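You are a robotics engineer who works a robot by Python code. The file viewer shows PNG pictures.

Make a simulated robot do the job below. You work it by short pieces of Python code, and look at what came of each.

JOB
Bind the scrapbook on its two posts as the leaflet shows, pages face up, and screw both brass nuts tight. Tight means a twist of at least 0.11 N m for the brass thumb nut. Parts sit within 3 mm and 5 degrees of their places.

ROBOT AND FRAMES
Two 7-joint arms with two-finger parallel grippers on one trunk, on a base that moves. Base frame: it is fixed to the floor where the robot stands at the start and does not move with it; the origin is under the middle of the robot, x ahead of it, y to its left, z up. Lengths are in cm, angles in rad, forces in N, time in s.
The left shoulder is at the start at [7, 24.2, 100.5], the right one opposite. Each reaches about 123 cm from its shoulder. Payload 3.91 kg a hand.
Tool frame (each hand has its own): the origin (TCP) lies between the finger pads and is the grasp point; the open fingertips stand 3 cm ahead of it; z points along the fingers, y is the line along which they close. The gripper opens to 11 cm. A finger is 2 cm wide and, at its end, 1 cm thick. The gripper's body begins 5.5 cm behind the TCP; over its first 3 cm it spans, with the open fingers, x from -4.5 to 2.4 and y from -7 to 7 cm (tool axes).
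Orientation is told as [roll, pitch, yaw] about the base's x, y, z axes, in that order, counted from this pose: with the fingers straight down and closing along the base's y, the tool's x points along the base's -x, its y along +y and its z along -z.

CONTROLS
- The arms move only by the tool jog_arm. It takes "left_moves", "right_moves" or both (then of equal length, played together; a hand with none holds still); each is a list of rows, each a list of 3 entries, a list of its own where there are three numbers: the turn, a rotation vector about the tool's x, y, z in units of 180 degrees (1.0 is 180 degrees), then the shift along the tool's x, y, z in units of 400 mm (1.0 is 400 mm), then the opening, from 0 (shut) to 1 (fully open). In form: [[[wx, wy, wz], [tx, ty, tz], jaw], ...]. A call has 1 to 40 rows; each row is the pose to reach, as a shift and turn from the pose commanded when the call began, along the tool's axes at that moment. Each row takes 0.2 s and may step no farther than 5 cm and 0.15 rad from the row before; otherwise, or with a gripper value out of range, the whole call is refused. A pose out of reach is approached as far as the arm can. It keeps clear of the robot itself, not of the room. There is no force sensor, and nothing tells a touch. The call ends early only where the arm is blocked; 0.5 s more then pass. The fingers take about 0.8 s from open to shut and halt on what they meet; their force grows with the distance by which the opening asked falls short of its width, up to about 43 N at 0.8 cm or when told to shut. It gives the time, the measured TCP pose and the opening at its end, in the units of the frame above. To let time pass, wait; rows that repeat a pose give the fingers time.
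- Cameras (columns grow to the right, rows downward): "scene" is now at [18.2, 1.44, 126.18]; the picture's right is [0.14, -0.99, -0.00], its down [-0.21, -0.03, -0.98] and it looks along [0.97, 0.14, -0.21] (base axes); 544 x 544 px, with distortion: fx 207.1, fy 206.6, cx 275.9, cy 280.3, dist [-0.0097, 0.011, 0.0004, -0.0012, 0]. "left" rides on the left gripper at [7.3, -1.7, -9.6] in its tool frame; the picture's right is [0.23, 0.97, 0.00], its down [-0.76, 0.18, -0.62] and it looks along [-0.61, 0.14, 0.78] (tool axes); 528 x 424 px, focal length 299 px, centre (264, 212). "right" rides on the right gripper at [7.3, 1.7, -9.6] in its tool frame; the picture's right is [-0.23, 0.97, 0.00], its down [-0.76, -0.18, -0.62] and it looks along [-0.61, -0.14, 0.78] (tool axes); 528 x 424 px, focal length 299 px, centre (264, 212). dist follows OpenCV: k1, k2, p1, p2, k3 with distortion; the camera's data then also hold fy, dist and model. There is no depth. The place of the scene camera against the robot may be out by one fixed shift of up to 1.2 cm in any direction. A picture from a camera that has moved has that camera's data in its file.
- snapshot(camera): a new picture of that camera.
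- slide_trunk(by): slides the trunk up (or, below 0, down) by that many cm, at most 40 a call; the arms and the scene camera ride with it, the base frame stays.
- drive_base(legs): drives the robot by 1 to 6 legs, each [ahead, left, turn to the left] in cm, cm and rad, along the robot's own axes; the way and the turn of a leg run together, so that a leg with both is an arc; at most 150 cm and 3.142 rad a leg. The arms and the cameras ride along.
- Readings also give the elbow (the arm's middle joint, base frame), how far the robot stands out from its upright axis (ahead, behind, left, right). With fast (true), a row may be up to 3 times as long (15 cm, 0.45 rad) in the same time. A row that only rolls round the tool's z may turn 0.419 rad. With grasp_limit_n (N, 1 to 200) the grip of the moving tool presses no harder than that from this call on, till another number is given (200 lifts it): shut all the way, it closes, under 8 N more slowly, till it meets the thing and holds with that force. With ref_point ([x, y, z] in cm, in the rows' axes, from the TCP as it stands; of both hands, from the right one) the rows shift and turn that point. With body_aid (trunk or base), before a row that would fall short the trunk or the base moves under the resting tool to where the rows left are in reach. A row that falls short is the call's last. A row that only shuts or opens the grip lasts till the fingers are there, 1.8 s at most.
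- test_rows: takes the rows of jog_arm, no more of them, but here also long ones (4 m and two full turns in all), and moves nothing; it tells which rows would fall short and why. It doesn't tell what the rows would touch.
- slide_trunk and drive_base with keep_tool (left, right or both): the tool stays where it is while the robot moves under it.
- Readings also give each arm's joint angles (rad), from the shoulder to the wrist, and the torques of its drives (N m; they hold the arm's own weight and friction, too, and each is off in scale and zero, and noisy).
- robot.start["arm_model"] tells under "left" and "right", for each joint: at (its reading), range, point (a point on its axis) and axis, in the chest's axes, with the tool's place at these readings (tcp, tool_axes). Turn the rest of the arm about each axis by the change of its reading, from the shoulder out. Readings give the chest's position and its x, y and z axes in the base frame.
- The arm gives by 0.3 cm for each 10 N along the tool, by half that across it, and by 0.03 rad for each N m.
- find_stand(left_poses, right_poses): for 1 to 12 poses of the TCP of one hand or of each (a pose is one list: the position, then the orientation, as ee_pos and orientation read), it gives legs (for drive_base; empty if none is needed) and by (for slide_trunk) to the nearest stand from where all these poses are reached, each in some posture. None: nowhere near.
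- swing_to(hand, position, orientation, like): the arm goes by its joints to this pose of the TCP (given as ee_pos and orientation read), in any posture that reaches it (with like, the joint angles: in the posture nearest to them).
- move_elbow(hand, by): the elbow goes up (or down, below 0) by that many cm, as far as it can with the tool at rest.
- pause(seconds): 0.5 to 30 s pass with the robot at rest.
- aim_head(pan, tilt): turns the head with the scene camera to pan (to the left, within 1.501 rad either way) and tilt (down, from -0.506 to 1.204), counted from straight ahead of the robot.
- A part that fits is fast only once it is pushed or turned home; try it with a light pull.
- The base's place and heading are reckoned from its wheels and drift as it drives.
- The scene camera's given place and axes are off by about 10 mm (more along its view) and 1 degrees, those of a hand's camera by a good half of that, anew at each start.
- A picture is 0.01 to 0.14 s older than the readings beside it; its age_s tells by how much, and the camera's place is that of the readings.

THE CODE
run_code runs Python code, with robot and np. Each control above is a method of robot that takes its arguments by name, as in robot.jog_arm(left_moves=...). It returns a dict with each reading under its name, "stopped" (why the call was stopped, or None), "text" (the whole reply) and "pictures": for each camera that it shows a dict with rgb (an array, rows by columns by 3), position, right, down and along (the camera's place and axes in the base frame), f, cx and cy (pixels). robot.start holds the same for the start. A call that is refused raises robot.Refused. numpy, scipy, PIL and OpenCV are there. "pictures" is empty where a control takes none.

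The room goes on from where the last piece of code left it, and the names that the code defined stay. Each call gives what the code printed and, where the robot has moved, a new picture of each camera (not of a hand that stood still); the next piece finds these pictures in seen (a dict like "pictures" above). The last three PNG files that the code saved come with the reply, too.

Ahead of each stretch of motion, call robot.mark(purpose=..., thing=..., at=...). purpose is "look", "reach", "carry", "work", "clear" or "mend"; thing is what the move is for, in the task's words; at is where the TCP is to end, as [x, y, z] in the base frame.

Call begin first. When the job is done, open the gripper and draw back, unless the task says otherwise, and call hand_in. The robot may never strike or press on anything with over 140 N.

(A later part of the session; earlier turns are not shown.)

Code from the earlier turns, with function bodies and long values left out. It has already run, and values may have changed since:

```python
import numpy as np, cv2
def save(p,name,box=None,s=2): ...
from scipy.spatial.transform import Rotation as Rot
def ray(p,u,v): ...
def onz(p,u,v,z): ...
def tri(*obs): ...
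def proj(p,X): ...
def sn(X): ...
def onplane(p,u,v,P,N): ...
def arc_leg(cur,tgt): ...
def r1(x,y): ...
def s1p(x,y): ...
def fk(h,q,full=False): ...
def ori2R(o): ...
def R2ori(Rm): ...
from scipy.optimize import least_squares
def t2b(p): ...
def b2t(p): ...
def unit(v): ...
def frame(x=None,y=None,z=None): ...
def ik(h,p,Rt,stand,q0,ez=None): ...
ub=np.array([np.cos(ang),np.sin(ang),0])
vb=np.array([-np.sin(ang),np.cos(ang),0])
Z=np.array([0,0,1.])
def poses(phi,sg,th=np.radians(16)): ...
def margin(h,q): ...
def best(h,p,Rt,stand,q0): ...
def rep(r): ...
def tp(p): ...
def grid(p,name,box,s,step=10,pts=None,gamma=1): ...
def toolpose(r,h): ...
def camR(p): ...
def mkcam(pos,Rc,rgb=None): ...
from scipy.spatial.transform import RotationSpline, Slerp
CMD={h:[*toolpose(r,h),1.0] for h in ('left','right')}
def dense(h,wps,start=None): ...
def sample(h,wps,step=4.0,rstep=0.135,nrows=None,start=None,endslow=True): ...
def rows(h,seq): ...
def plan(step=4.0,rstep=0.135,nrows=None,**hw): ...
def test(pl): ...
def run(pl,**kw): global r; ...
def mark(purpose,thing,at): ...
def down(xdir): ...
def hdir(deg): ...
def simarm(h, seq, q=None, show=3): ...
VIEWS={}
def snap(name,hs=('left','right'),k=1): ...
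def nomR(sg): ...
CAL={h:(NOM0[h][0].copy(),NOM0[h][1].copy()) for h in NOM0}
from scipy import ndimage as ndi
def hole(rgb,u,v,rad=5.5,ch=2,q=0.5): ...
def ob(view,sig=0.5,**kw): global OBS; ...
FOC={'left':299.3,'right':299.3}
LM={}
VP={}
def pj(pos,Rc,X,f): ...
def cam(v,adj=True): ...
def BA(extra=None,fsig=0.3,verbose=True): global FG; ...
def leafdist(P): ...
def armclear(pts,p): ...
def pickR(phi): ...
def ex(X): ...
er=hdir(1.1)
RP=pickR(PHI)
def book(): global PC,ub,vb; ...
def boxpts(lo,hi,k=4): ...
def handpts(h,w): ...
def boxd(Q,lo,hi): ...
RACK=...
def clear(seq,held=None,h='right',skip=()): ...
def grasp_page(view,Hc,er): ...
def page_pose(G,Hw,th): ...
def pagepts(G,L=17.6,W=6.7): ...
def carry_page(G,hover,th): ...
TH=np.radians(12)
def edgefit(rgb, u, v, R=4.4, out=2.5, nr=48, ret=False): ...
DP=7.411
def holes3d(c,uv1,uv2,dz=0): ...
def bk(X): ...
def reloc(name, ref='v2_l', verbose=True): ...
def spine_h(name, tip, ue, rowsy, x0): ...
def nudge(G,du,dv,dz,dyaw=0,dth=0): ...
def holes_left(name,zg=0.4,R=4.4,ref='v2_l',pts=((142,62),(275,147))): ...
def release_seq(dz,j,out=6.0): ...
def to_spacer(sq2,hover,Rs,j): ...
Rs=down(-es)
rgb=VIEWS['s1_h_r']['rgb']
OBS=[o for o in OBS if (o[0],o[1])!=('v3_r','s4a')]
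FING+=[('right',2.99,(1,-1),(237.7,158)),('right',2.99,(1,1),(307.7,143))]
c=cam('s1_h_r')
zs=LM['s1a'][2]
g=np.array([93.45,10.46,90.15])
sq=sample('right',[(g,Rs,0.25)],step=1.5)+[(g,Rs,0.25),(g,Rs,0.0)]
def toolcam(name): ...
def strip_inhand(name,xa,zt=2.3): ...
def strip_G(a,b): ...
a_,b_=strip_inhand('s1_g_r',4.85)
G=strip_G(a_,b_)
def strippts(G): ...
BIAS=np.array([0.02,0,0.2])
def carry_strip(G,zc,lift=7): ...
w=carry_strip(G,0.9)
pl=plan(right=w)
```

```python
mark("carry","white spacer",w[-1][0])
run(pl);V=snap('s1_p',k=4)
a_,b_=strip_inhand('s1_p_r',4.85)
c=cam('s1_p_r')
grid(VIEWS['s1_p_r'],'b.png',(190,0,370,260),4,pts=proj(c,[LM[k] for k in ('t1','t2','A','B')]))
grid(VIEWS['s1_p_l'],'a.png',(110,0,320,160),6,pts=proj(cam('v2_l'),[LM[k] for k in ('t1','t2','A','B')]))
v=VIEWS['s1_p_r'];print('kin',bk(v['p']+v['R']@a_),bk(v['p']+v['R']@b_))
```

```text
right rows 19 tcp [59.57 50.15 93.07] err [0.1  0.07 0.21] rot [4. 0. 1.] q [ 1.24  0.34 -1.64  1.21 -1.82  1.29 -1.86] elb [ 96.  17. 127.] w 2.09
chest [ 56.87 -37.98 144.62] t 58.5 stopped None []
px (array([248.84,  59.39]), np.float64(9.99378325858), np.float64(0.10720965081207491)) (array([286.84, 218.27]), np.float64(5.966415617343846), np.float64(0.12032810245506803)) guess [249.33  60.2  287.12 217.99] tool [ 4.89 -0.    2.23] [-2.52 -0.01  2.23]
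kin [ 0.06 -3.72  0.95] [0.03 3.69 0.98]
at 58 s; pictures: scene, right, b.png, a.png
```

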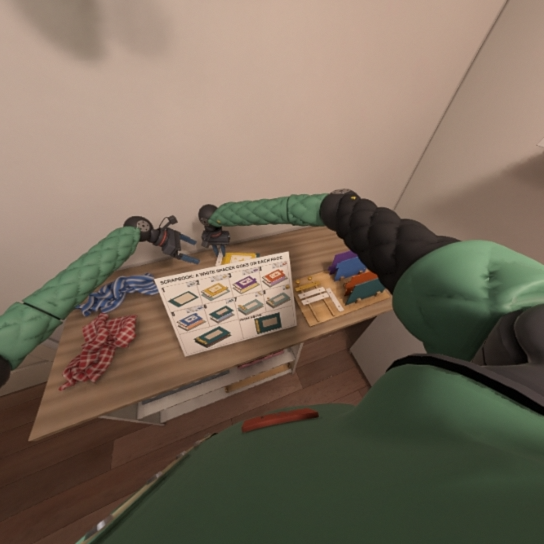

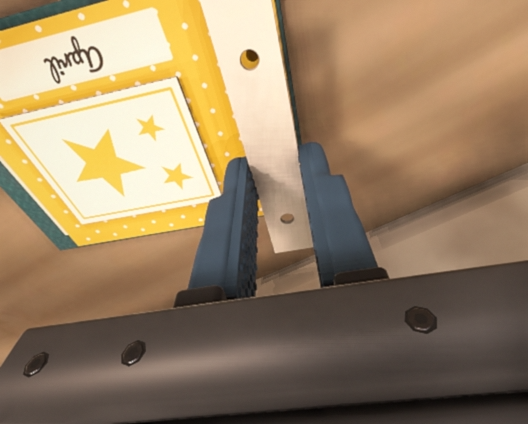

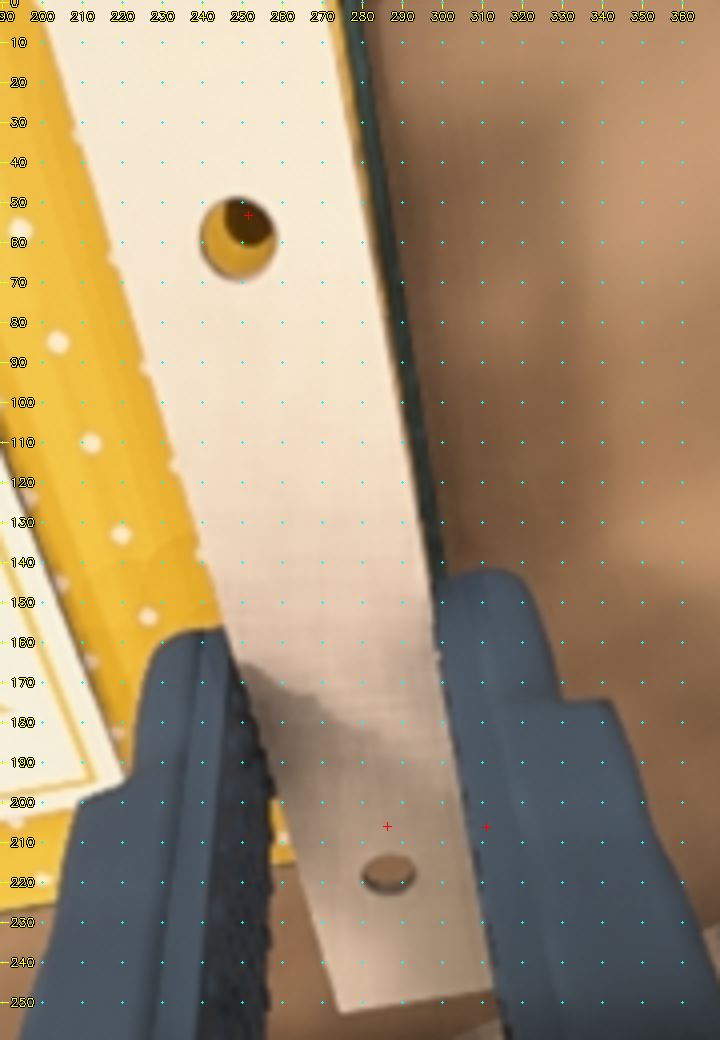

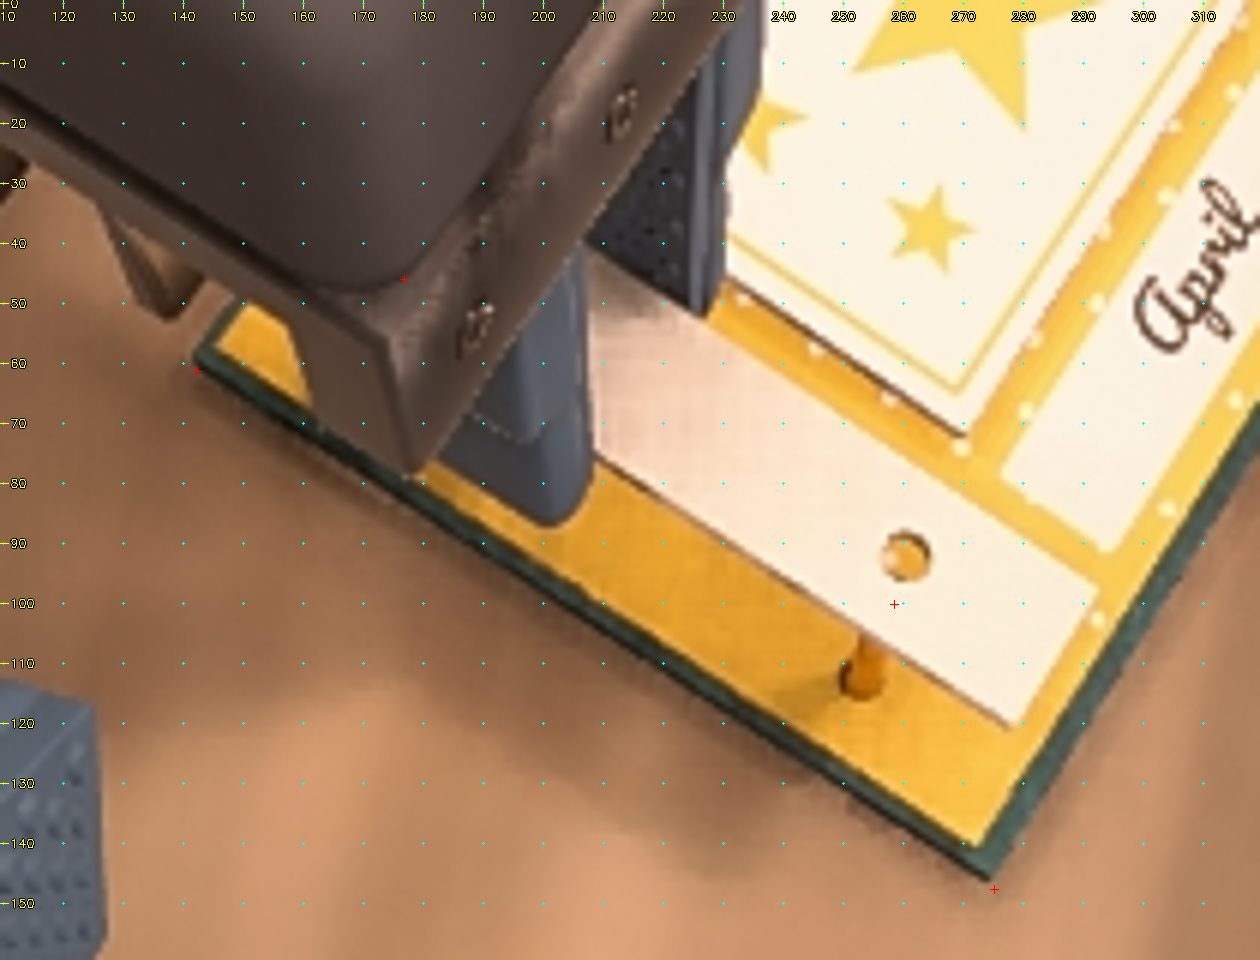

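```python
def edgeline(rgb,p0,p1,nn=14,hw=2.5):
    p0=np.array(p0,float);p1=np.array(p1,float);d=unit(p1-p0);nrm=np.array([-d[1],d[0]]);im=rgb.astype(float);P=[]
    for a in np.linspace(0,1,nn):
        c=p0+a*(p1-p0);t=np.arange(-hw,hw+.01,0.1);xy=c+t[:,None]*nrm
        pr=np.mean([np.stack([ndi.map_coordinates(im[:,:,k],[xy[:,1]+o*d[1],xy[:,0]+o*d[0]],order=1,mode='nearest') for k in range(3)],1) for o in (-1,0,1)],0)
        gr=ndi.gaussian_filter1d(np.linalg.norm(np.gradient(pr,axis=0),axis=1),4);wt=np.maximum(gr-0.6*gr.max(),0)
        P.append(c+nrm*(wt@t)/wt.sum())
    P=np.array(P);a=(P-p0)@d;b=(P-p0)@nrm
    s=least_squares(lambda x:x[0]+x[1]*a-b,[0,0],loss='cauchy',f_scale=0.3).x;Ln=np.linalg.norm(p1-p0)
    return p0+nrm*s[0],p1+nrm*(s[0]+s[1]*Ln),np.std(s[0]+s[1]*a-b)
def yaw_of(c,l,z):
    a,b=[bk(onz(c,*p,z)) for p in l[:2]];d=b-a;d*=np.sign(d[1]);return round(float(-d[0]/d[1]),4),round(float(a[0]+(0-a[1])*d[0]/d[1]),3),round(float(l[2]),2)
grid(VIEWS['s1_p_r'],'a.png',(232,42,268,78),20,step=5)
c=cam('s1_p_r');rgb=VIEWS['s1_p_r']['rgb'];v=VIEWS['s1_p_r']
print('tip',bk(onz(c,253,53.5,PC[2])),'hole',bk(v['p']+v['R']@a_))
print('spine',yaw_of(c,edgeline(rgb,(282,5),(299,130)),86.44))
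print('nominal',bk(LM['A']),bk(LM['B']))
cl=cam('v2_l');rl=VIEWS['s1_p_l']['rgb']
print('L spine',yaw_of(cl,edgeline(rl,(146,63),(270,144)),86.25),'ref',yaw_of(cl,edgeline(VIEWS['v2_l']['rgb'],(146,65),(270,146)),86.25))
print('L spacer',yaw_of(cl,edgeline(rl,(230,53.5),(290,96.5)),PC[2]+0.95),yaw_of(cl,edgeline(rl,(212,76),(276,119)),PC[2]+0.95))
f=edgefit(rl,260.5,92.3,4.3);print('L hole',f,bk(onz(cl,*f[0],PC[2]+0.96)))
print('L A',bk(onz(cl,274.3,145.7,86.44)),bk(onz(cl,141.8,59,86.44)))
```

```text
tip [-0.05 -3.69  0.  ] hole [ 0.06 -3.72  0.95]
spine (-0.009, -1.382, 0.82)
nominal [-1.33 -6.87 -3.46] [-1.33  6.8  -3.46]
L spine (-0.0018, -1.257, 0.2) ref (-0.0014, -1.364, 0.15)
L spacer (0.0027, 1.27, 0.05) (0.0054, -0.935, 0.08)
L hole (array([260.6 ,  92.27]), np.float64(4.324191596260636), np.float64(0.12862663979286057)) [ 0.18 -3.61  0.96]
L A [-1.22 -6.7  -3.45] [-1.18  6.95 -3.45]
at 58 s; pictures: a.png
```

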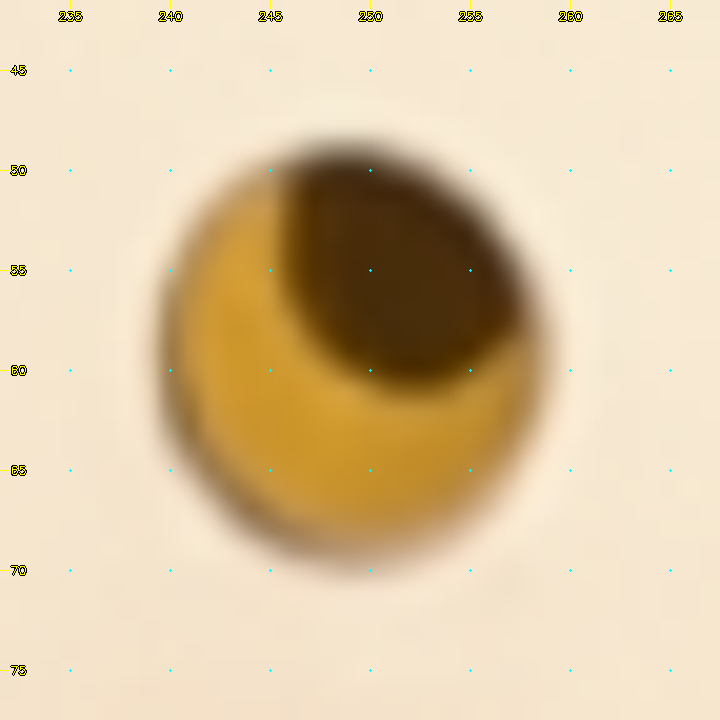

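```python
G=strip_G(a_,b_)
p1,Re=nudge(G,-0.07,0.05,-0.2,-0.004);pe=p1+[0,0,-0.8]
mark("work","white spacer",pe)
run({'right':[(p1,Re,0),(p1-[0,0,0.15],Re,0),(p1-[0,0,0.45],Re,0),(pe,Re,0)]});V=snap('s1_q',k=2)
a2,b2=strip_inhand('s1_q_r',4.85)
grid(VIEWS['s1_q_r'],'b.png',(190,0,370,260),4)
grid(VIEWS['s1_q_l'],'a.png',(110,0,320,160),5)
```

```text
right rows 4 tcp [59.34 50.17 91.97] err [-0.09  0.02  0.11] rot [ 4. -1.  3.] q [ 1.23  0.33 -1.64  1.19 -1.83  1.28 -1.87] elb [ 95.  17. 127.] w 2.09
chest [ 56.84 -37.97 144.62] t 59.7 stopped None []
px (array([249.11,  59.84]), np.float64(10.305230371925314), np.float64(0.15553018251130818)) (array([286.6 , 218.54]), np.float64(6.039737131097888), np.float64(0.2522761218122958)) guess [249.33  60.2  287.12 217.99] tool [4.88 0.   2.23] [-2.54 -0.03  2.23]
at 60 s; pictures: scene, right, b.png, a.png
```

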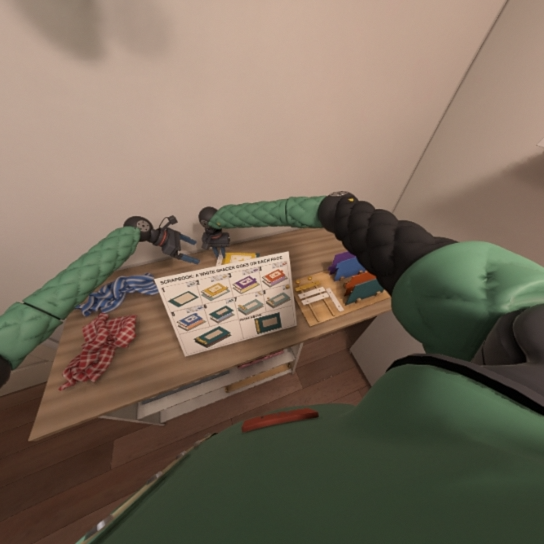

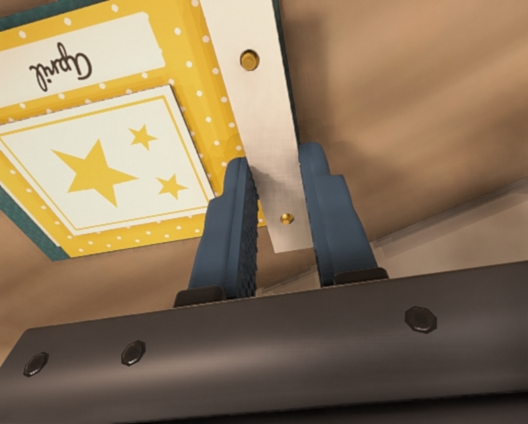

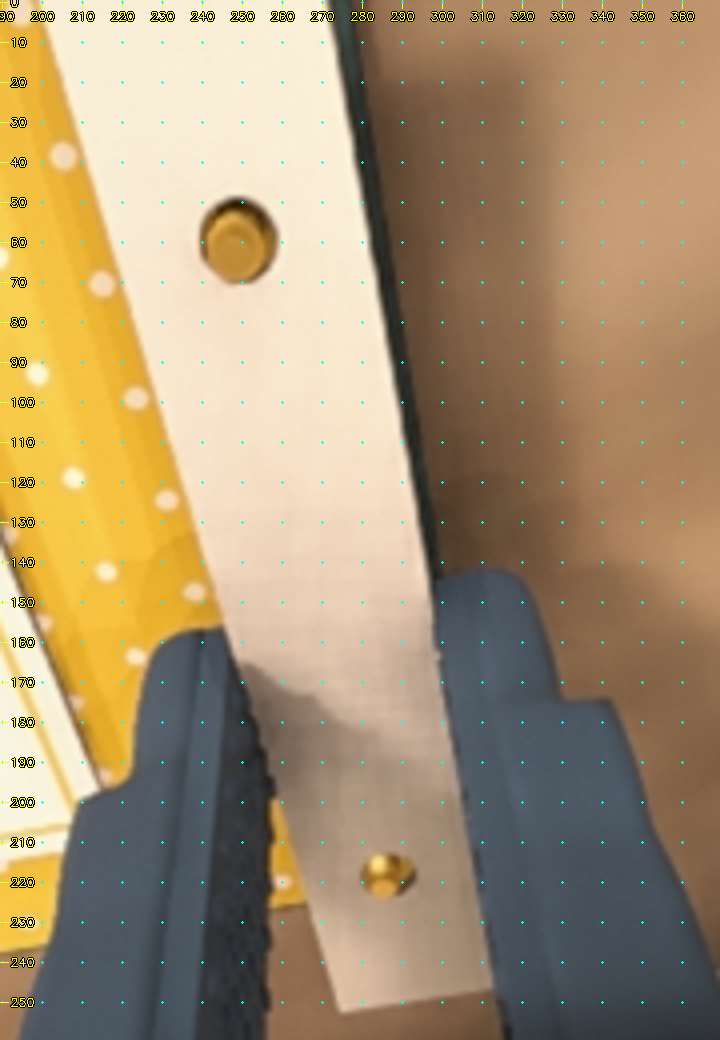

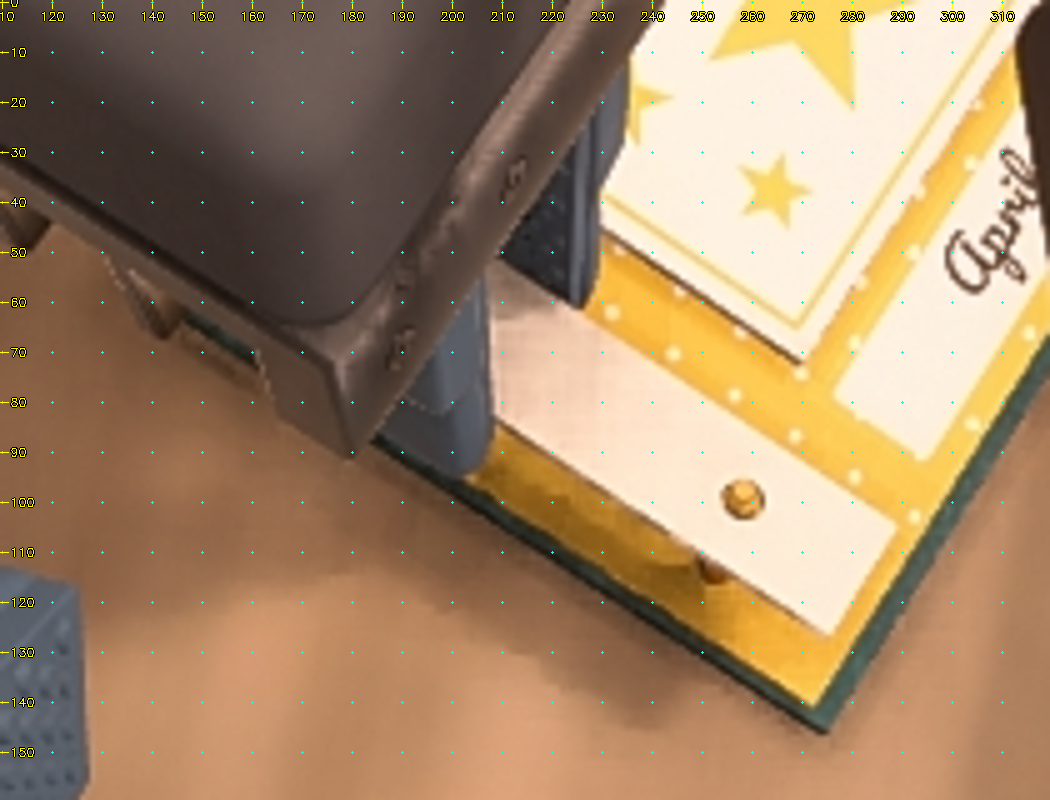

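```python
def put_strip(ztip,j=0.28):
    p0,Re,_=CMD['right'];pe=np.r_[p0[:2],ztip+2.9-0.15]+0.02*ub
    sq=sample('right',[(pe,Re,0)],step=1.0)+[(pe,Re,j)]
    return sq
def to_page(pre,via=0):
    p0,Rq,j=CMD['right'];R1=pickR(np.radians(48));a0=np.degrees(np.arctan2(Rq[1,0],Rq[0,0]))%360
    def Ri(a,t): return Rot.from_rotvec(-np.radians(42*t)*np.cross(Z,er)).as_matrix()@down(hdir(a0+(1.1-a0)*a))
    return [(p0+[0,0,3],Rq,None),(p0+[5,-1.5,8],Ri(0.04,0),None),([77,42,104],Ri(0.3,0),0.24),([92,34,109],Ri(0.62,0.2),0.24),([101,pre[1]+2,109],Ri(0.88,0.65),0.24),(pre,R1,0.24)]
sq=put_strip(86.9)
mark("work","white spacer",sq[-1][0])
run({'right':sq});V=snap('s1_r',k=1)
save(VIEWS['s1_r_l'],'a.png',(90,0,420,200),3)
gP=np.array([105.7,24.93,95.45]);pre=gP+[-0.5,0,8.5]
pl=plan(right=to_page(pre),rstep=0.145);print(len(pl['right']));clear(pl['right']);print(test(pl));q=simarm('right',pl['right'])
```

```text
right rows 4 tcp [59.43 50.15 89.84] err [-0.01  0.01  0.19] rot [ 0. -2.  5.] q [ 1.21  0.32 -1.65  1.16 -1.83  1.26 -1.88] elb [ 94.  16. 126.] w 3.08
chest [ 56.84 -37.98 144.62] t 61.0 stopped None []
34
{'other-body': (2.3, 0), 'other-cam': (3.8, 0), 'rack-fing': (1.5, 33), 'table-fing': (2.7, 0)}
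right hand would fall short: row 25, 26, 27, 28, 29, 30, 31, 32, 33, 34 (row 25: joint 7 at its end (1 is at the shoulder); short by 0.4 cm and 1.955 rad; another posture of the arm reaches the last pose; with body_aid the robot looks for a place from which the rows are in reach)
0 [59.4 50.1 91.8] res 0.0 [ 1.21  0.33 -1.64  1.2  -1.82  1.28 -1.87] elb [ 95.  18. 126.] wr [ 59.  50. 111.] [11.5, 26.5]
3 [66.3 47.9 98.8] res 0.0 [ 1.26  0.5  -1.61  1.41 -1.8   1.35 -1.54] elb [103.  16. 129.] wr [ 66.  48. 118.] [15.9, 27.4]
6 [ 71.3  45.3 101.6] res 0.0 [ 1.26  0.61 -1.57  1.53 -1.81  1.39 -1.11] elb [109.  14. 130.] wr [ 71.  45. 121.] [17.4, 27.4]
9 [ 75.5  42.8 103.4] res 0.0 [ 1.25  0.7  -1.54  1.62 -1.82  1.42 -0.69] elb [113.  11. 131.] wr [ 75.  43. 122.] [18.2, 27.3]
12 [ 80.2  40.4 105.3] res 0.0 [ 1.24  0.8  -1.51  1.72 -1.84  1.45 -0.27] elb [117.   8. 132.] wr [ 80.  40. 124.] [19.0, 27.8]
15 [ 85.   37.9 107.3] res 0.0 [ 1.24  0.89 -1.48  1.8  -1.87  1.5   0.14] elb [121.   4. 133.] wr [ 84.  37. 126.] [19.0, 28.6]
18 [ 89.6  35.5 108.7] res 0.0 [ 1.23  0.97 -1.45  1.86 -1.89  1.55  0.54] elb [123.   1. 133.] wr [ 87.  35. 128.] [18.4, 26.8]
21 [ 93.5  32.9 109. ] res 0.0 [ 1.2   1.04 -1.44  1.92 -1.94  1.59  0.95] elb [126.  -2. 134.] wr [ 90.  32. 128.] [17.8, 24.4]
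24 [ 96.8  30.1 109. ] res 0.0 [ 1.18  1.09 -1.44  1.99 -2.05  1.66  1.37] elb [127.  -5. 134.] wr [ 91.  29. 127.] [16.9, 22.4]
27 [100.   27.6 109. ] res 0.0 [ 1.15  1.13 -1.43  2.02 -2.13  1.76  1.78] elb [128.  -6. 134.] wr [ 92.  27. 126.] [16.8, 20.9]
30 [103.1  25.8 107.3] res 0.0 [ 1.1   1.15 -1.45  2.04 -2.27  1.85  2.17] elb [129.  -8. 133.] wr [ 92.  25. 123.] [15.5, 17.8]
33 [105.2  24.9 104. ] res 0.0 [ 1.04  1.13 -1.47  2.   -2.39  1.9   2.44] elb [128.  -8. 131.] wr [ 92.  25. 118.] [13.2, 13.5]
at 61 s; pictures: scene, right, a.png
```

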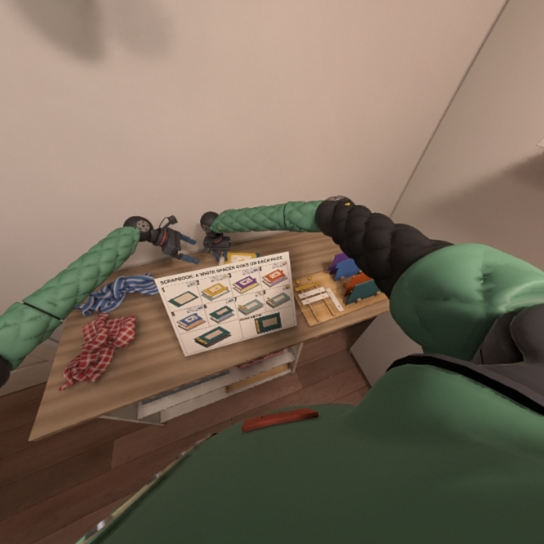

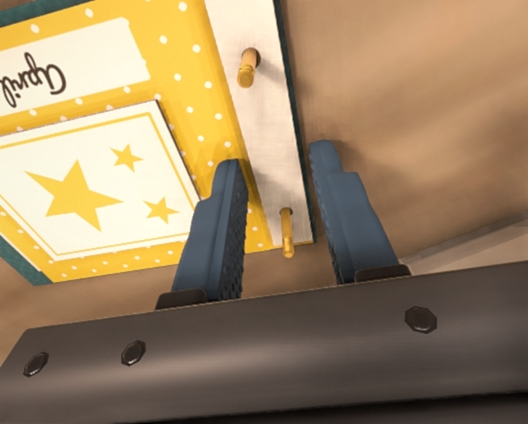

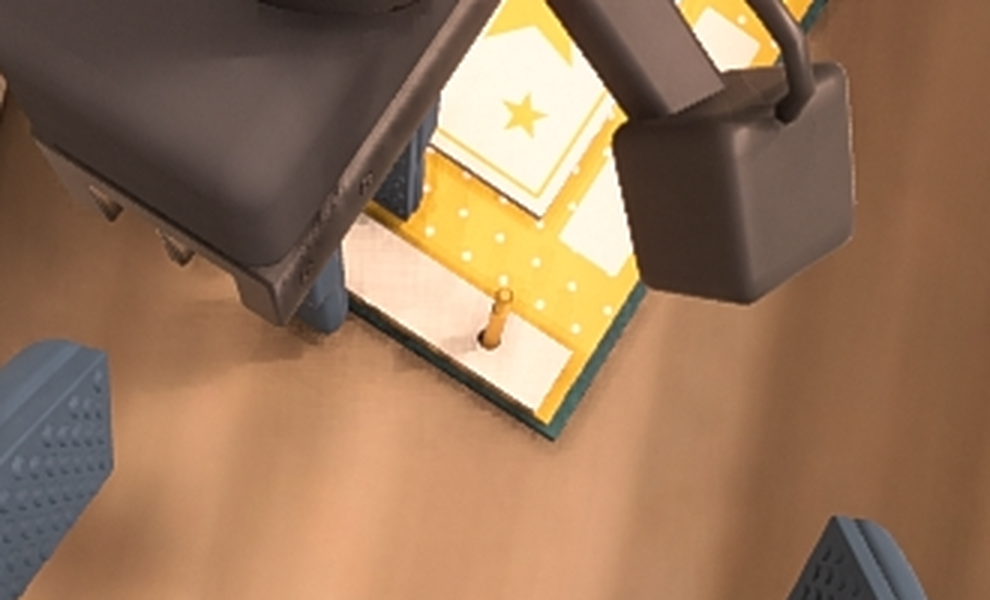

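```python
def rows(h,seq):
    p0,Rr0,_=CMD[h];out=[];prev=np.zeros(3)
    for p,Rq,j in seq:
        rv=Rot.from_matrix(Rr0.T@Rq).as_rotvec();m=np.linalg.norm(rv)
        if m>1:
            alt=rv*(1-2*np.pi/m)
            if np.linalg.norm(alt-prev)<np.linalg.norm(rv-prev): rv=alt
        prev=rv;out.append([(rv/np.pi).tolist(),(Rr0.T@(p-p0)/40).tolist(),float(np.clip(j,0,1))])
    return out
print(test(pl));rw=np.array([x[0] for x in rows('right',pl['right'])]);print(np.linalg.norm(np.diff(rw,axis=0),axis=1).max()*np.pi)
```

```text
every row is in reach
0.23338746911745567
at 61 s; pictures: scene
```

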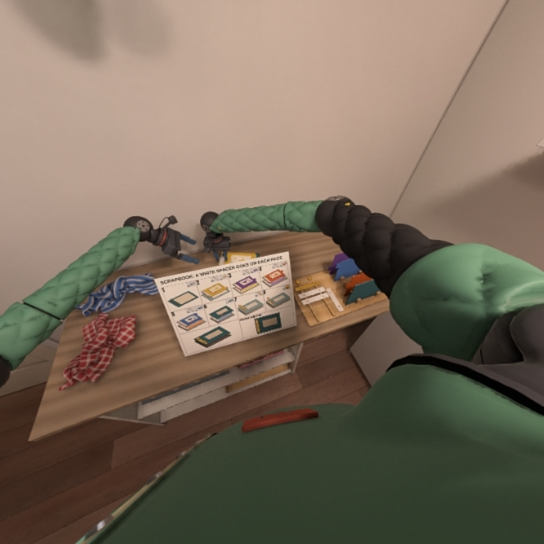

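```python
mark("reach","purple page",pre)
try: run(pl)
except robot.Refused as ex_:
    print('refused',ex_);sq=pl['right'];run({'right':sq[:18]});run({'right':sq[18:]})
V=snap('p_h',k=3)
c=cam('p_h_r')
grid(VIEWS['p_h_r'],'a.png',(200,0,440,300),3.6,pts=proj(c,[LM[k] for k in ('puTL','puTab','blTL','blTab')]+[[121.63,25.2,99.7],[115,25.07,99.7]]))
save(VIEWS['p_h_l'],'b.png',(90,0,420,200),3)
```

```text
right rows 34 tcp [105.22  24.8  104.21] err [ 0.02 -0.13  0.26] rot [-1.  2. -2.] q [ 1.07  1.13 -1.48  2.   -2.39  1.91  2.44] elb [128.  -9. 132.] w 2.68
chest [ 57.26 -38.29 144.36] t 68.9 stopped None []
at 69 s; pictures: scene, right, a.png, b.png
```

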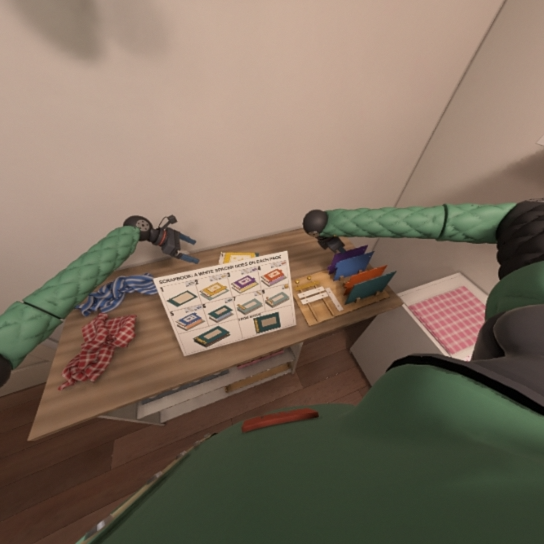

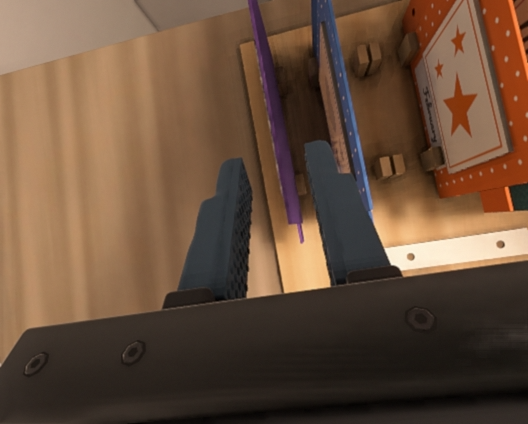

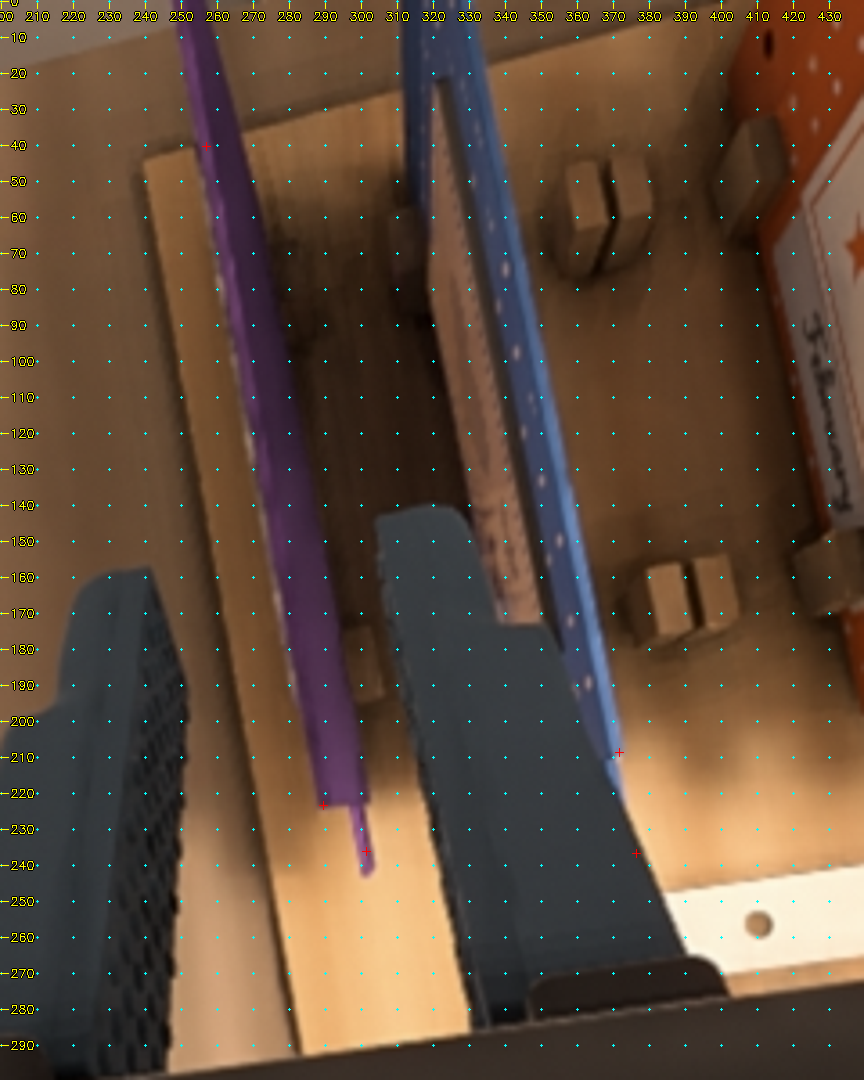

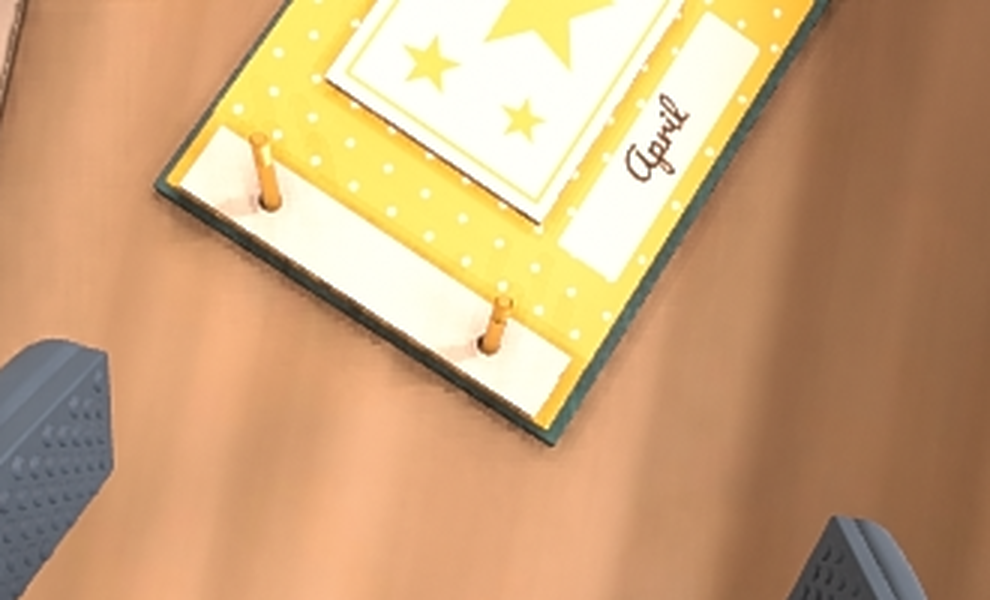

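```python
print('puTL',onz(c,289.5,223,99.8),onz(c,250.5,1,99.8))
def armclear(pts,p):
    k=np.linspace(0,1,40)[:,None]
    Q=np.vstack([pts[3]+k*(pts[5]-pts[3]),(pts[5]+k*(p-pts[5]))[:14]])
    return round(leafdist(Q).min(),1),round(min([boxd(Q,*b) for b in RACK.values()]+[99]),1)
def book_left(name,guess=(0,0)):
    c=cam('v2_l');out=[];gs=np.array(guess,float)
    for nm,g_ in (('v2_l',np.zeros(2)),(name,gs)):
        rgb=VIEWS[nm]['rgb']
        l1=edgeline(rgb,np.array([150,67.3])+g_,np.array([268,145])+g_,nn=24,hw=2.5)
        l1=edgeline(rgb,l1[0],l1[1],nn=24,hw=1.8)
        l2=edgeline(rgb,np.array([278,143.5])+g_,np.array([291,123])+g_,nn=8,hw=2.2)
        l2=edgeline(rgb,l2[0],l2[1],nn=8,hw=1.8)
        y,u,_=yaw_of(c,l1,86.25);m=bk(onz(c,*(l2[0]+l2[1])/2,86.44));out.append([u,m[1]-y*m[0],y,l1[2],l2[2]])
    d=np.array(out[1])-np.array(out[0]);return np.array([d[0],d[1],d[2]]),np.array(out[1][3:])
for nm,g_ in (('y_h_l',(0,0)),('y_i_l',(0,0)),('y_j_l',(-.5,-.5)),('s1_h_l',(-1,-1)),('p_h_l',(-1,-1))): d,q_=book_left(nm,g_);print(nm,d[:2],round(d[2],4),q_)
gP=np.array([105.75,24.97,95.5])
pl=plan(right=[(gP,RP,0.22)],step=3,rstep=0.07);pl['right']+=[(gP,RP,0.22),(gP,RP,0.0)]
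mark("reach","purple page",gP)
run(pl);V=snap('p_g',('right',),k=2)
```

```text
puTL [104.58  24.84  99.8 ] [117.27  25.07  99.8 ]
y_h_l [-0.02  0.02] 0.0037 [0.23 0.09]
y_i_l [-0.02  0.1 ] 0.0023 [0.22 0.43]
y_j_l [-0.03  0.09] 0.0002 [0.22 0.07]
s1_h_l [-0.02  0.11] -0.0023 [0.22 0.12]
p_h_l [-0.1   0.11] 0.0012 [0.07 0.1 ]
right rows 7 tcp [105.79  24.87  95.77] err [ 0.04 -0.1   0.27] rot [-2. -3.  2.] q [ 1.1   1.01 -1.73  1.86 -2.55  1.96  2.55] elb [125.  -4. 130.] w 0.38
chest [ 57.28 -38.3  144.76] t 71.1 stopped None []
at 71 s; pictures: scene, right
```

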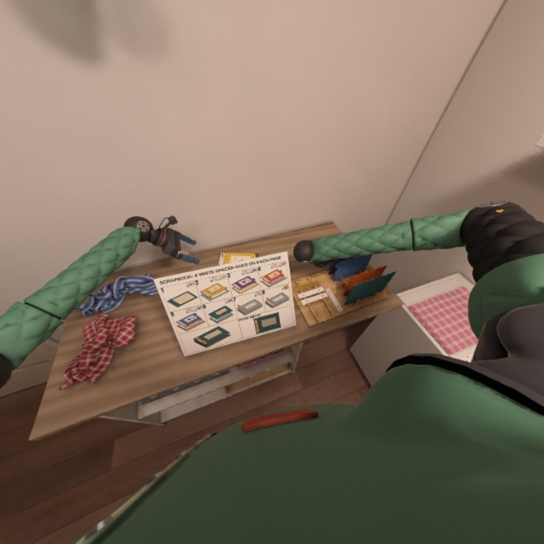

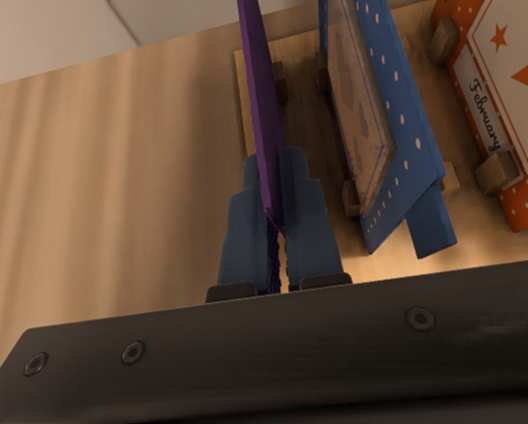

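```python
Gy=grasp_page('y_g_r',np.array([104.75+16.05,16.65,93.2]),er)
def holes_left(name,zg=0.4,R=4.4,gs=(-1,-1),show=True,uvs=None):
    d,q_=book_left(name,gs);c=cam('v2_l');rgb=VIEWS[name]['rgb']
    off=d[0]*ub+d[1]*vb
    g=proj(c,[LM['t1']+off+[0,0,zg],LM['t2']+off+[0,0,zg]]);hs=[]
    for i_,uv in enumerate(g):
        if uvs is not None: hs.append(edgefit(rgb,*uvs[i_],R));continue
        u0,v0=int(uv[0]),int(uv[1]);y0=max(v0-12,0);w=rgb[y0:v0+13,u0-12:u0+13].astype(float)
        dd=np.linalg.norm(w-np.median(w.reshape(-1,3),0),axis=2);dd=np.minimum(dd,70)
        m=cv2.filter2D(dd,-1,cv2.getStructuringElement(cv2.MORPH_ELLIPSE,(9,9)).astype(float));j,i=np.unravel_index(m.argmax(),m.shape)
        hs.append(edgefit(rgb,u0-12+i,y0+j,R))
    Ha,Hb=holes3d(c,hs[0][0],hs[1][0])
    print('book',d[:2],round(d[2],4),q_,'px',[(h[0].round(2).tolist(),round(float(h[1]),2),round(float(h[2]),2)) for h in hs])
    a,b=bk(Ha-off),bk(Hb-off);print(' by spacing',(a+b)/2,'yaw',round(-(b[0]-a[0])/DP-d[2],4))
    a,b=[bk(onz(c,*h[0],PC[2]+zg)-off) for h in hs];print(' at z',(a+b)/2,'yaw',round(-(b[0]-a[0])/DP-d[2],4))
    if show: grid(VIEWS[name],'a.png',(125,5,300,155),6,pts=np.vstack([proj(c,[LM['t1']+off,LM['t2']+off]),hs[0][0],hs[1][0]]))
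for nm,zg in (('y_h',1.18),('y_i',0.45),('y_j',-0.2)):
    holes_left(nm+'_l',zg,gs=(-.3,-.3),show=False);v=VIEWS[nm+'_r'];print(' kin',bk(v['p']+v['R']@Gy[0]),'cmd',bk(v['cmd'][0]+v['cmd'][1]@Gy[0]))
for nm,X in (('y_g_r',[104.75,16.45,99.86]),('p_g_r',[104.58,24.9,99.8])): print(proj(cam(nm),X))
del RACK['pu']
G=grasp_page('p_g_r',np.array([104.58+16.05,25.15,93.2]),er);print(G[0],Gy[0])
w=carry_page(G,PC+[0,0,0.6],TH);pl=plan(right=w);print(len(pl['right']))
clear(pl['right'],pagepts(G));q=simarm('right',pl['right'],show=6)
im=np.hstack([VIEWS['y_g_r']['rgb'][:240,220:320],VIEWS['p_g_r']['rgb'][:240,220:320]]);grid(im,'b.png',(0,0,200,240),4,gamma=0.7)
```

```text
book [-0.03  0.02] 0.0046 [0.22 0.09] px [([260.31, 89.73], 4.67, 0.11), ([174.12, 32.63], 4.44, 0.12)]
 by spacing [0.25 0.16 1.16] yaw -0.0002
 at z [0.24 0.16 1.18] yaw -0.0002
 kin [-0.04  0.1   1.26] cmd [0.02 0.   1.05]
book [-0.02  0.14] 0.0031 [0.22 0.53] px [([261.16, 97.09], 4.19, 0.08), ([177.59, 42.25], 4.29, 0.06)]
 by spacing [ 0.12 -0.22  0.45] yaw 0.004
 at z [ 0.12 -0.23  0.45] yaw 0.004
 kin [-0.06 -0.3   0.47] cmd [-0.21 -0.14  0.25]
book [-0.03  0.09] 0.0007 [0.2  0.06] px [([257.07, 101.21], 4.39, 0.16), ([176.33, 46.88], 4.77, 0.1)]
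 by spacing [ 0.01 -0.   -0.21] yaw -0.0081
 at z [ 0.01 -0.01 -0.2 ] yaw -0.0081
 kin [-0.21  0.01 -0.29] cmd [-0.3  -0.02 -0.43]
[[259.95 202.22]]
[[258.73 206.67]]
[ 6.12  0.1  13.72] [ 6.17  0.1  13.83]
26
{'rack-body': (2.4, 0), 'rack-fing': (2.0, 0), 'rack-held': (3.6, 0), 'table-body': (2.5, 25), 'table-cam': (4.7, 25), 'table-held': (1.8, 0), 'wall-cam': (1.7, 25), 'wall-held': (4.3, 22), 'wall-wrist': (4.4, 25)}
0 [105.8  25.   97.6] res 0.0 [ 1.11  1.03 -1.71  1.9  -2.52  1.95  2.53] elb [126.  -3. 130.] wr [ 90.  25. 109.] [11.7, 9.9]
6 [104.3  26.4 118.7] res 0.0 [ 1.31  1.21 -1.48  2.11 -2.17  1.88  2.3 ] elb [131.  -9. 139.] wr [ 94.  25. 135.] [22.9, 30.3]
12 [ 94.7  32.2 119.6] res 0.0 [ 1.26  1.23 -1.35  2.07 -1.89  1.26  1.86] elb [131. -10. 139.] wr [ 96.  26. 137.] [24.3, 33.2]
18 [ 84.8  39.1 110.5] res 0.0 [ 0.99  1.06 -1.23  1.77 -1.24  0.84  0.91] elb [127.  -6. 129.] wr [ 98.  35. 123.] [21.9, 25.2]
24 [74.3 46.1 94.8] res 0.0 [ 0.79  0.56 -1.01  1.05 -0.76  1.37 -0.07] elb [107.   4. 112.] wr [92. 50. 99.] [21.3, 7.4]
25 [73.5 46.3 93.7] res 0.0 [ 0.79  0.52 -1.01  0.98 -0.75  1.42 -0.12] elb [105.   5. 112.] wr [92. 51. 97.] [20.3, 7.1]
at 71 s; pictures: b.png
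```

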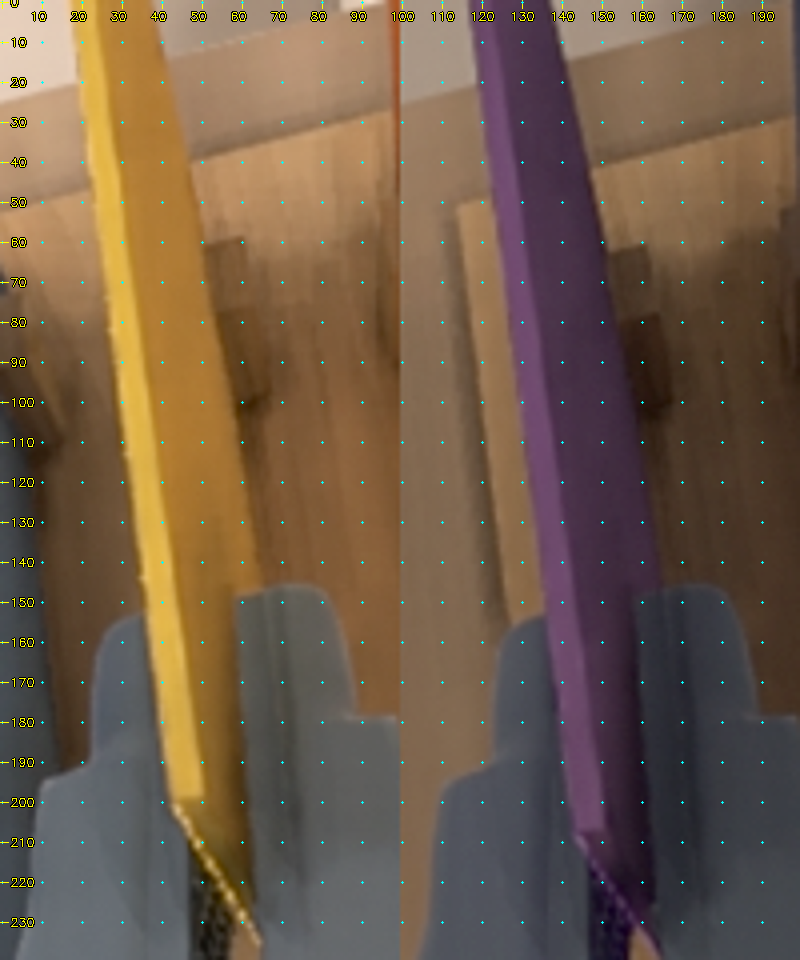

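```python
w=carry_page(G,PC+[0,0,0.65-0.18]-0.40*ub+0.02*vb,TH)
w=w[:-1]+[(w[-1][0]+[1.2,-0.4,2.5],w[-1][1],0),w[-1]]
mark("carry","purple page",w[-1][0])
r=robot.move_elbow(hand='right',by=10);rep(r)
pl=plan(right=w);clear(pl['right'],pagepts(G))
run(pl);V=snap('p_i',k=4)
holes_left('p_i_l',0.65)
grid(VIEWS['p_i_r'],'b.png',(230,0,350,80),8)
```

```text
left tcp [ 48.67  45.9  101.08] q [ 0.87  0.57 -1.01  1.45  1.59 -1.15  2.14] elb [  5.8   4.3 115.6] w 10.97
right tcp [105.75  24.89  95.76] q [ 1.48  0.92 -2.23  1.86 -2.33  1.8   2.75] elb [122.2   2.8 139.1] w 0.38
base [ 56.94 -39.4 ] 0.006 chest [ 57.06 -38.28 144.67] t 72.8 stopped None []
{'rack-body': (2.4, 0), 'rack-fing': (2.0, 0), 'rack-held': (3.6, 0), 'table-body': (2.3, 26), 'table-cam': (4.6, 26), 'table-held': (1.8, 0), 'wall-cam': (1.5, 26), 'wall-held': (4.4, 22), 'wall-wrist': (4.3, 26)}
right rows 27 tcp [73.06 46.36 93.68] err [-0.11 -0.13  0.14] rot [ 0. -4. -1.] q [ 0.94  0.57 -1.33  0.98 -0.48  1.33 -0.24] elb [107.   7. 118.] w 0.38
chest [ 57.09 -37.95 144.78] t 78.5 stopped None []
book [-0.09  0.14] 0.0036 [0.08 0.06] px [([258.32, 97.35], 4.35, 0.1), ([174.02, 42.17], 4.59, 0.08)]
 by spacing [-0.02 -0.06  0.57] yaw 0.0041
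 at z [-0.05 -0.09  0.65] yaw 0.0041
at 79 s; pictures: scene, right, a.png, b.png
```

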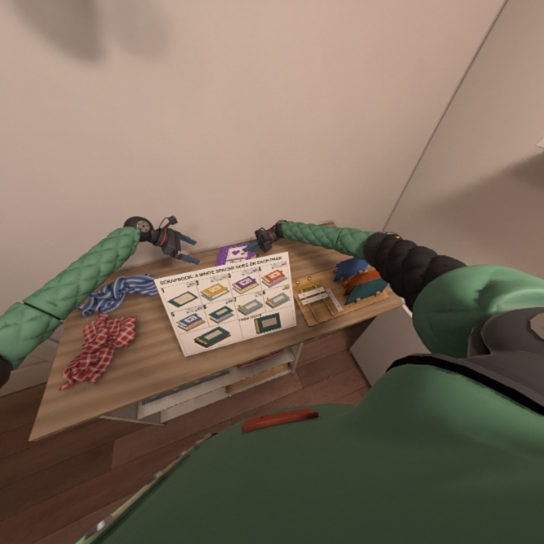

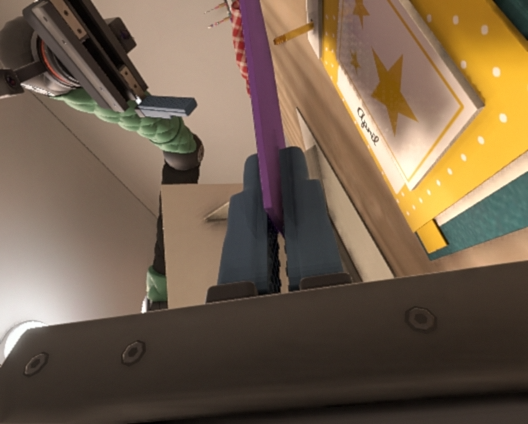

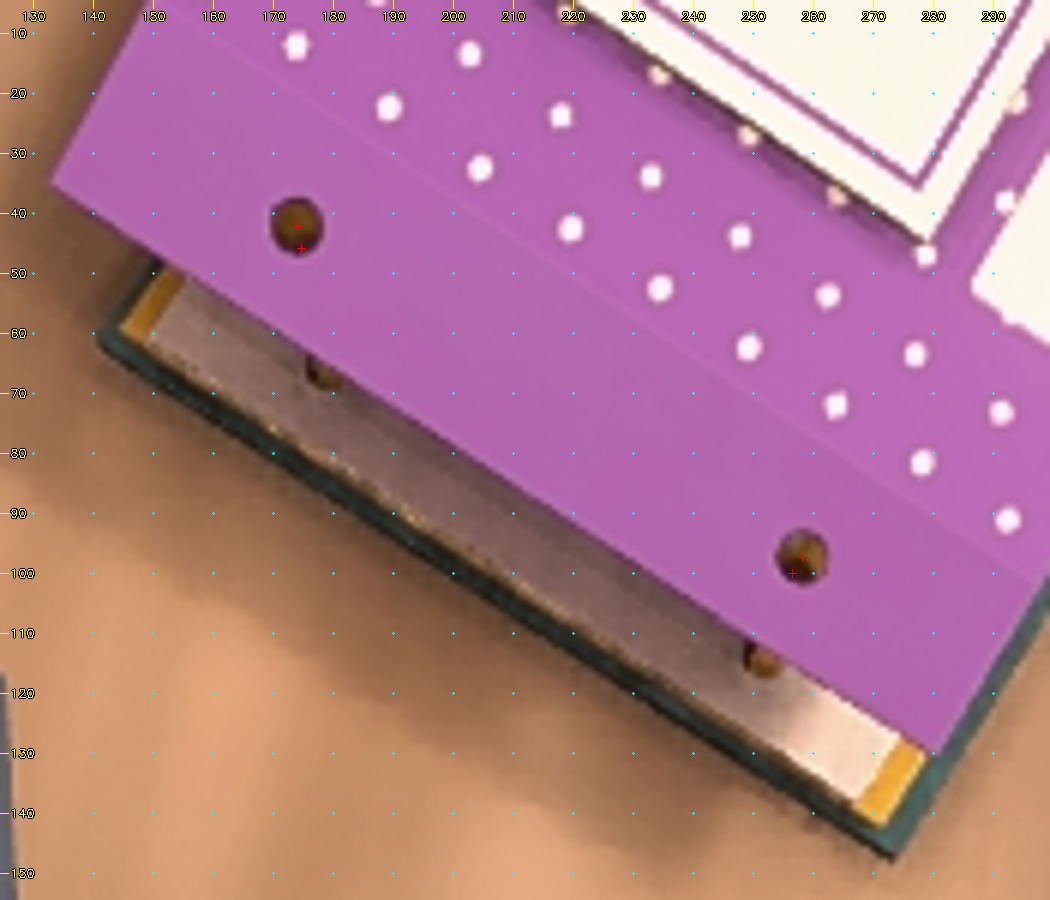

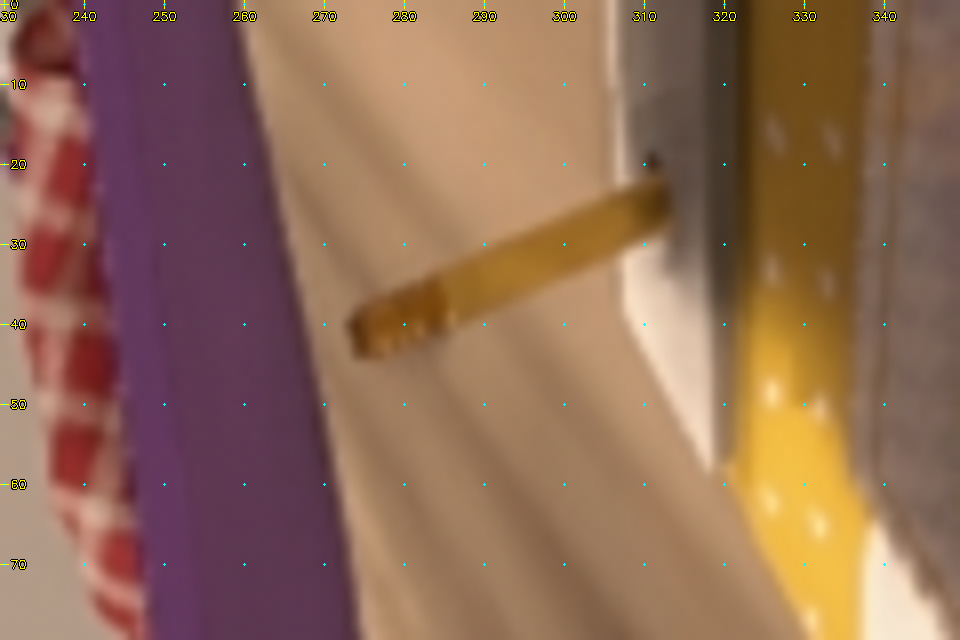

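```python
p1,Re=nudge(G,0.03,0.08,-0.2,-0.002);pe=p1+[0,0,-0.65]
mark("work","purple page",pe)
run({'right':[(p1,Re,0),(p1-[0,0,0.12],Re,0),(p1-[0,0,0.38],Re,0),(pe,Re,0)]});V=snap('p_j',k=4)
holes_left('p_j_l',-0.22,gs=(-1.5,-1))
grid(VIEWS['p_j_r'],'b.png',(230,0,350,80),8)
```

```text
right rows 4 tcp [73.26 46.49 92.78] err [ 0.04 -0.04  0.09] rot [ 0. -4.  1.] q [ 0.94  0.56 -1.33  0.96 -0.49  1.34 -0.25] elb [106.   7. 117.] w 0.38
chest [ 57.11 -37.97 144.77] t 79.8 stopped None []
book [-0.12  0.11] 0.0044 [0.06 0.09] px [([255.53, 101.13], 4.11, 0.39), ([173.85, 47.34], 4.38, 0.25)]
 by spacing [-0.04  0.07 -0.13] yaw -0.0013
 at z [ 0.    0.09 -0.22] yaw -0.0013
at 80 s; pictures: scene, right, a.png, b.png
```

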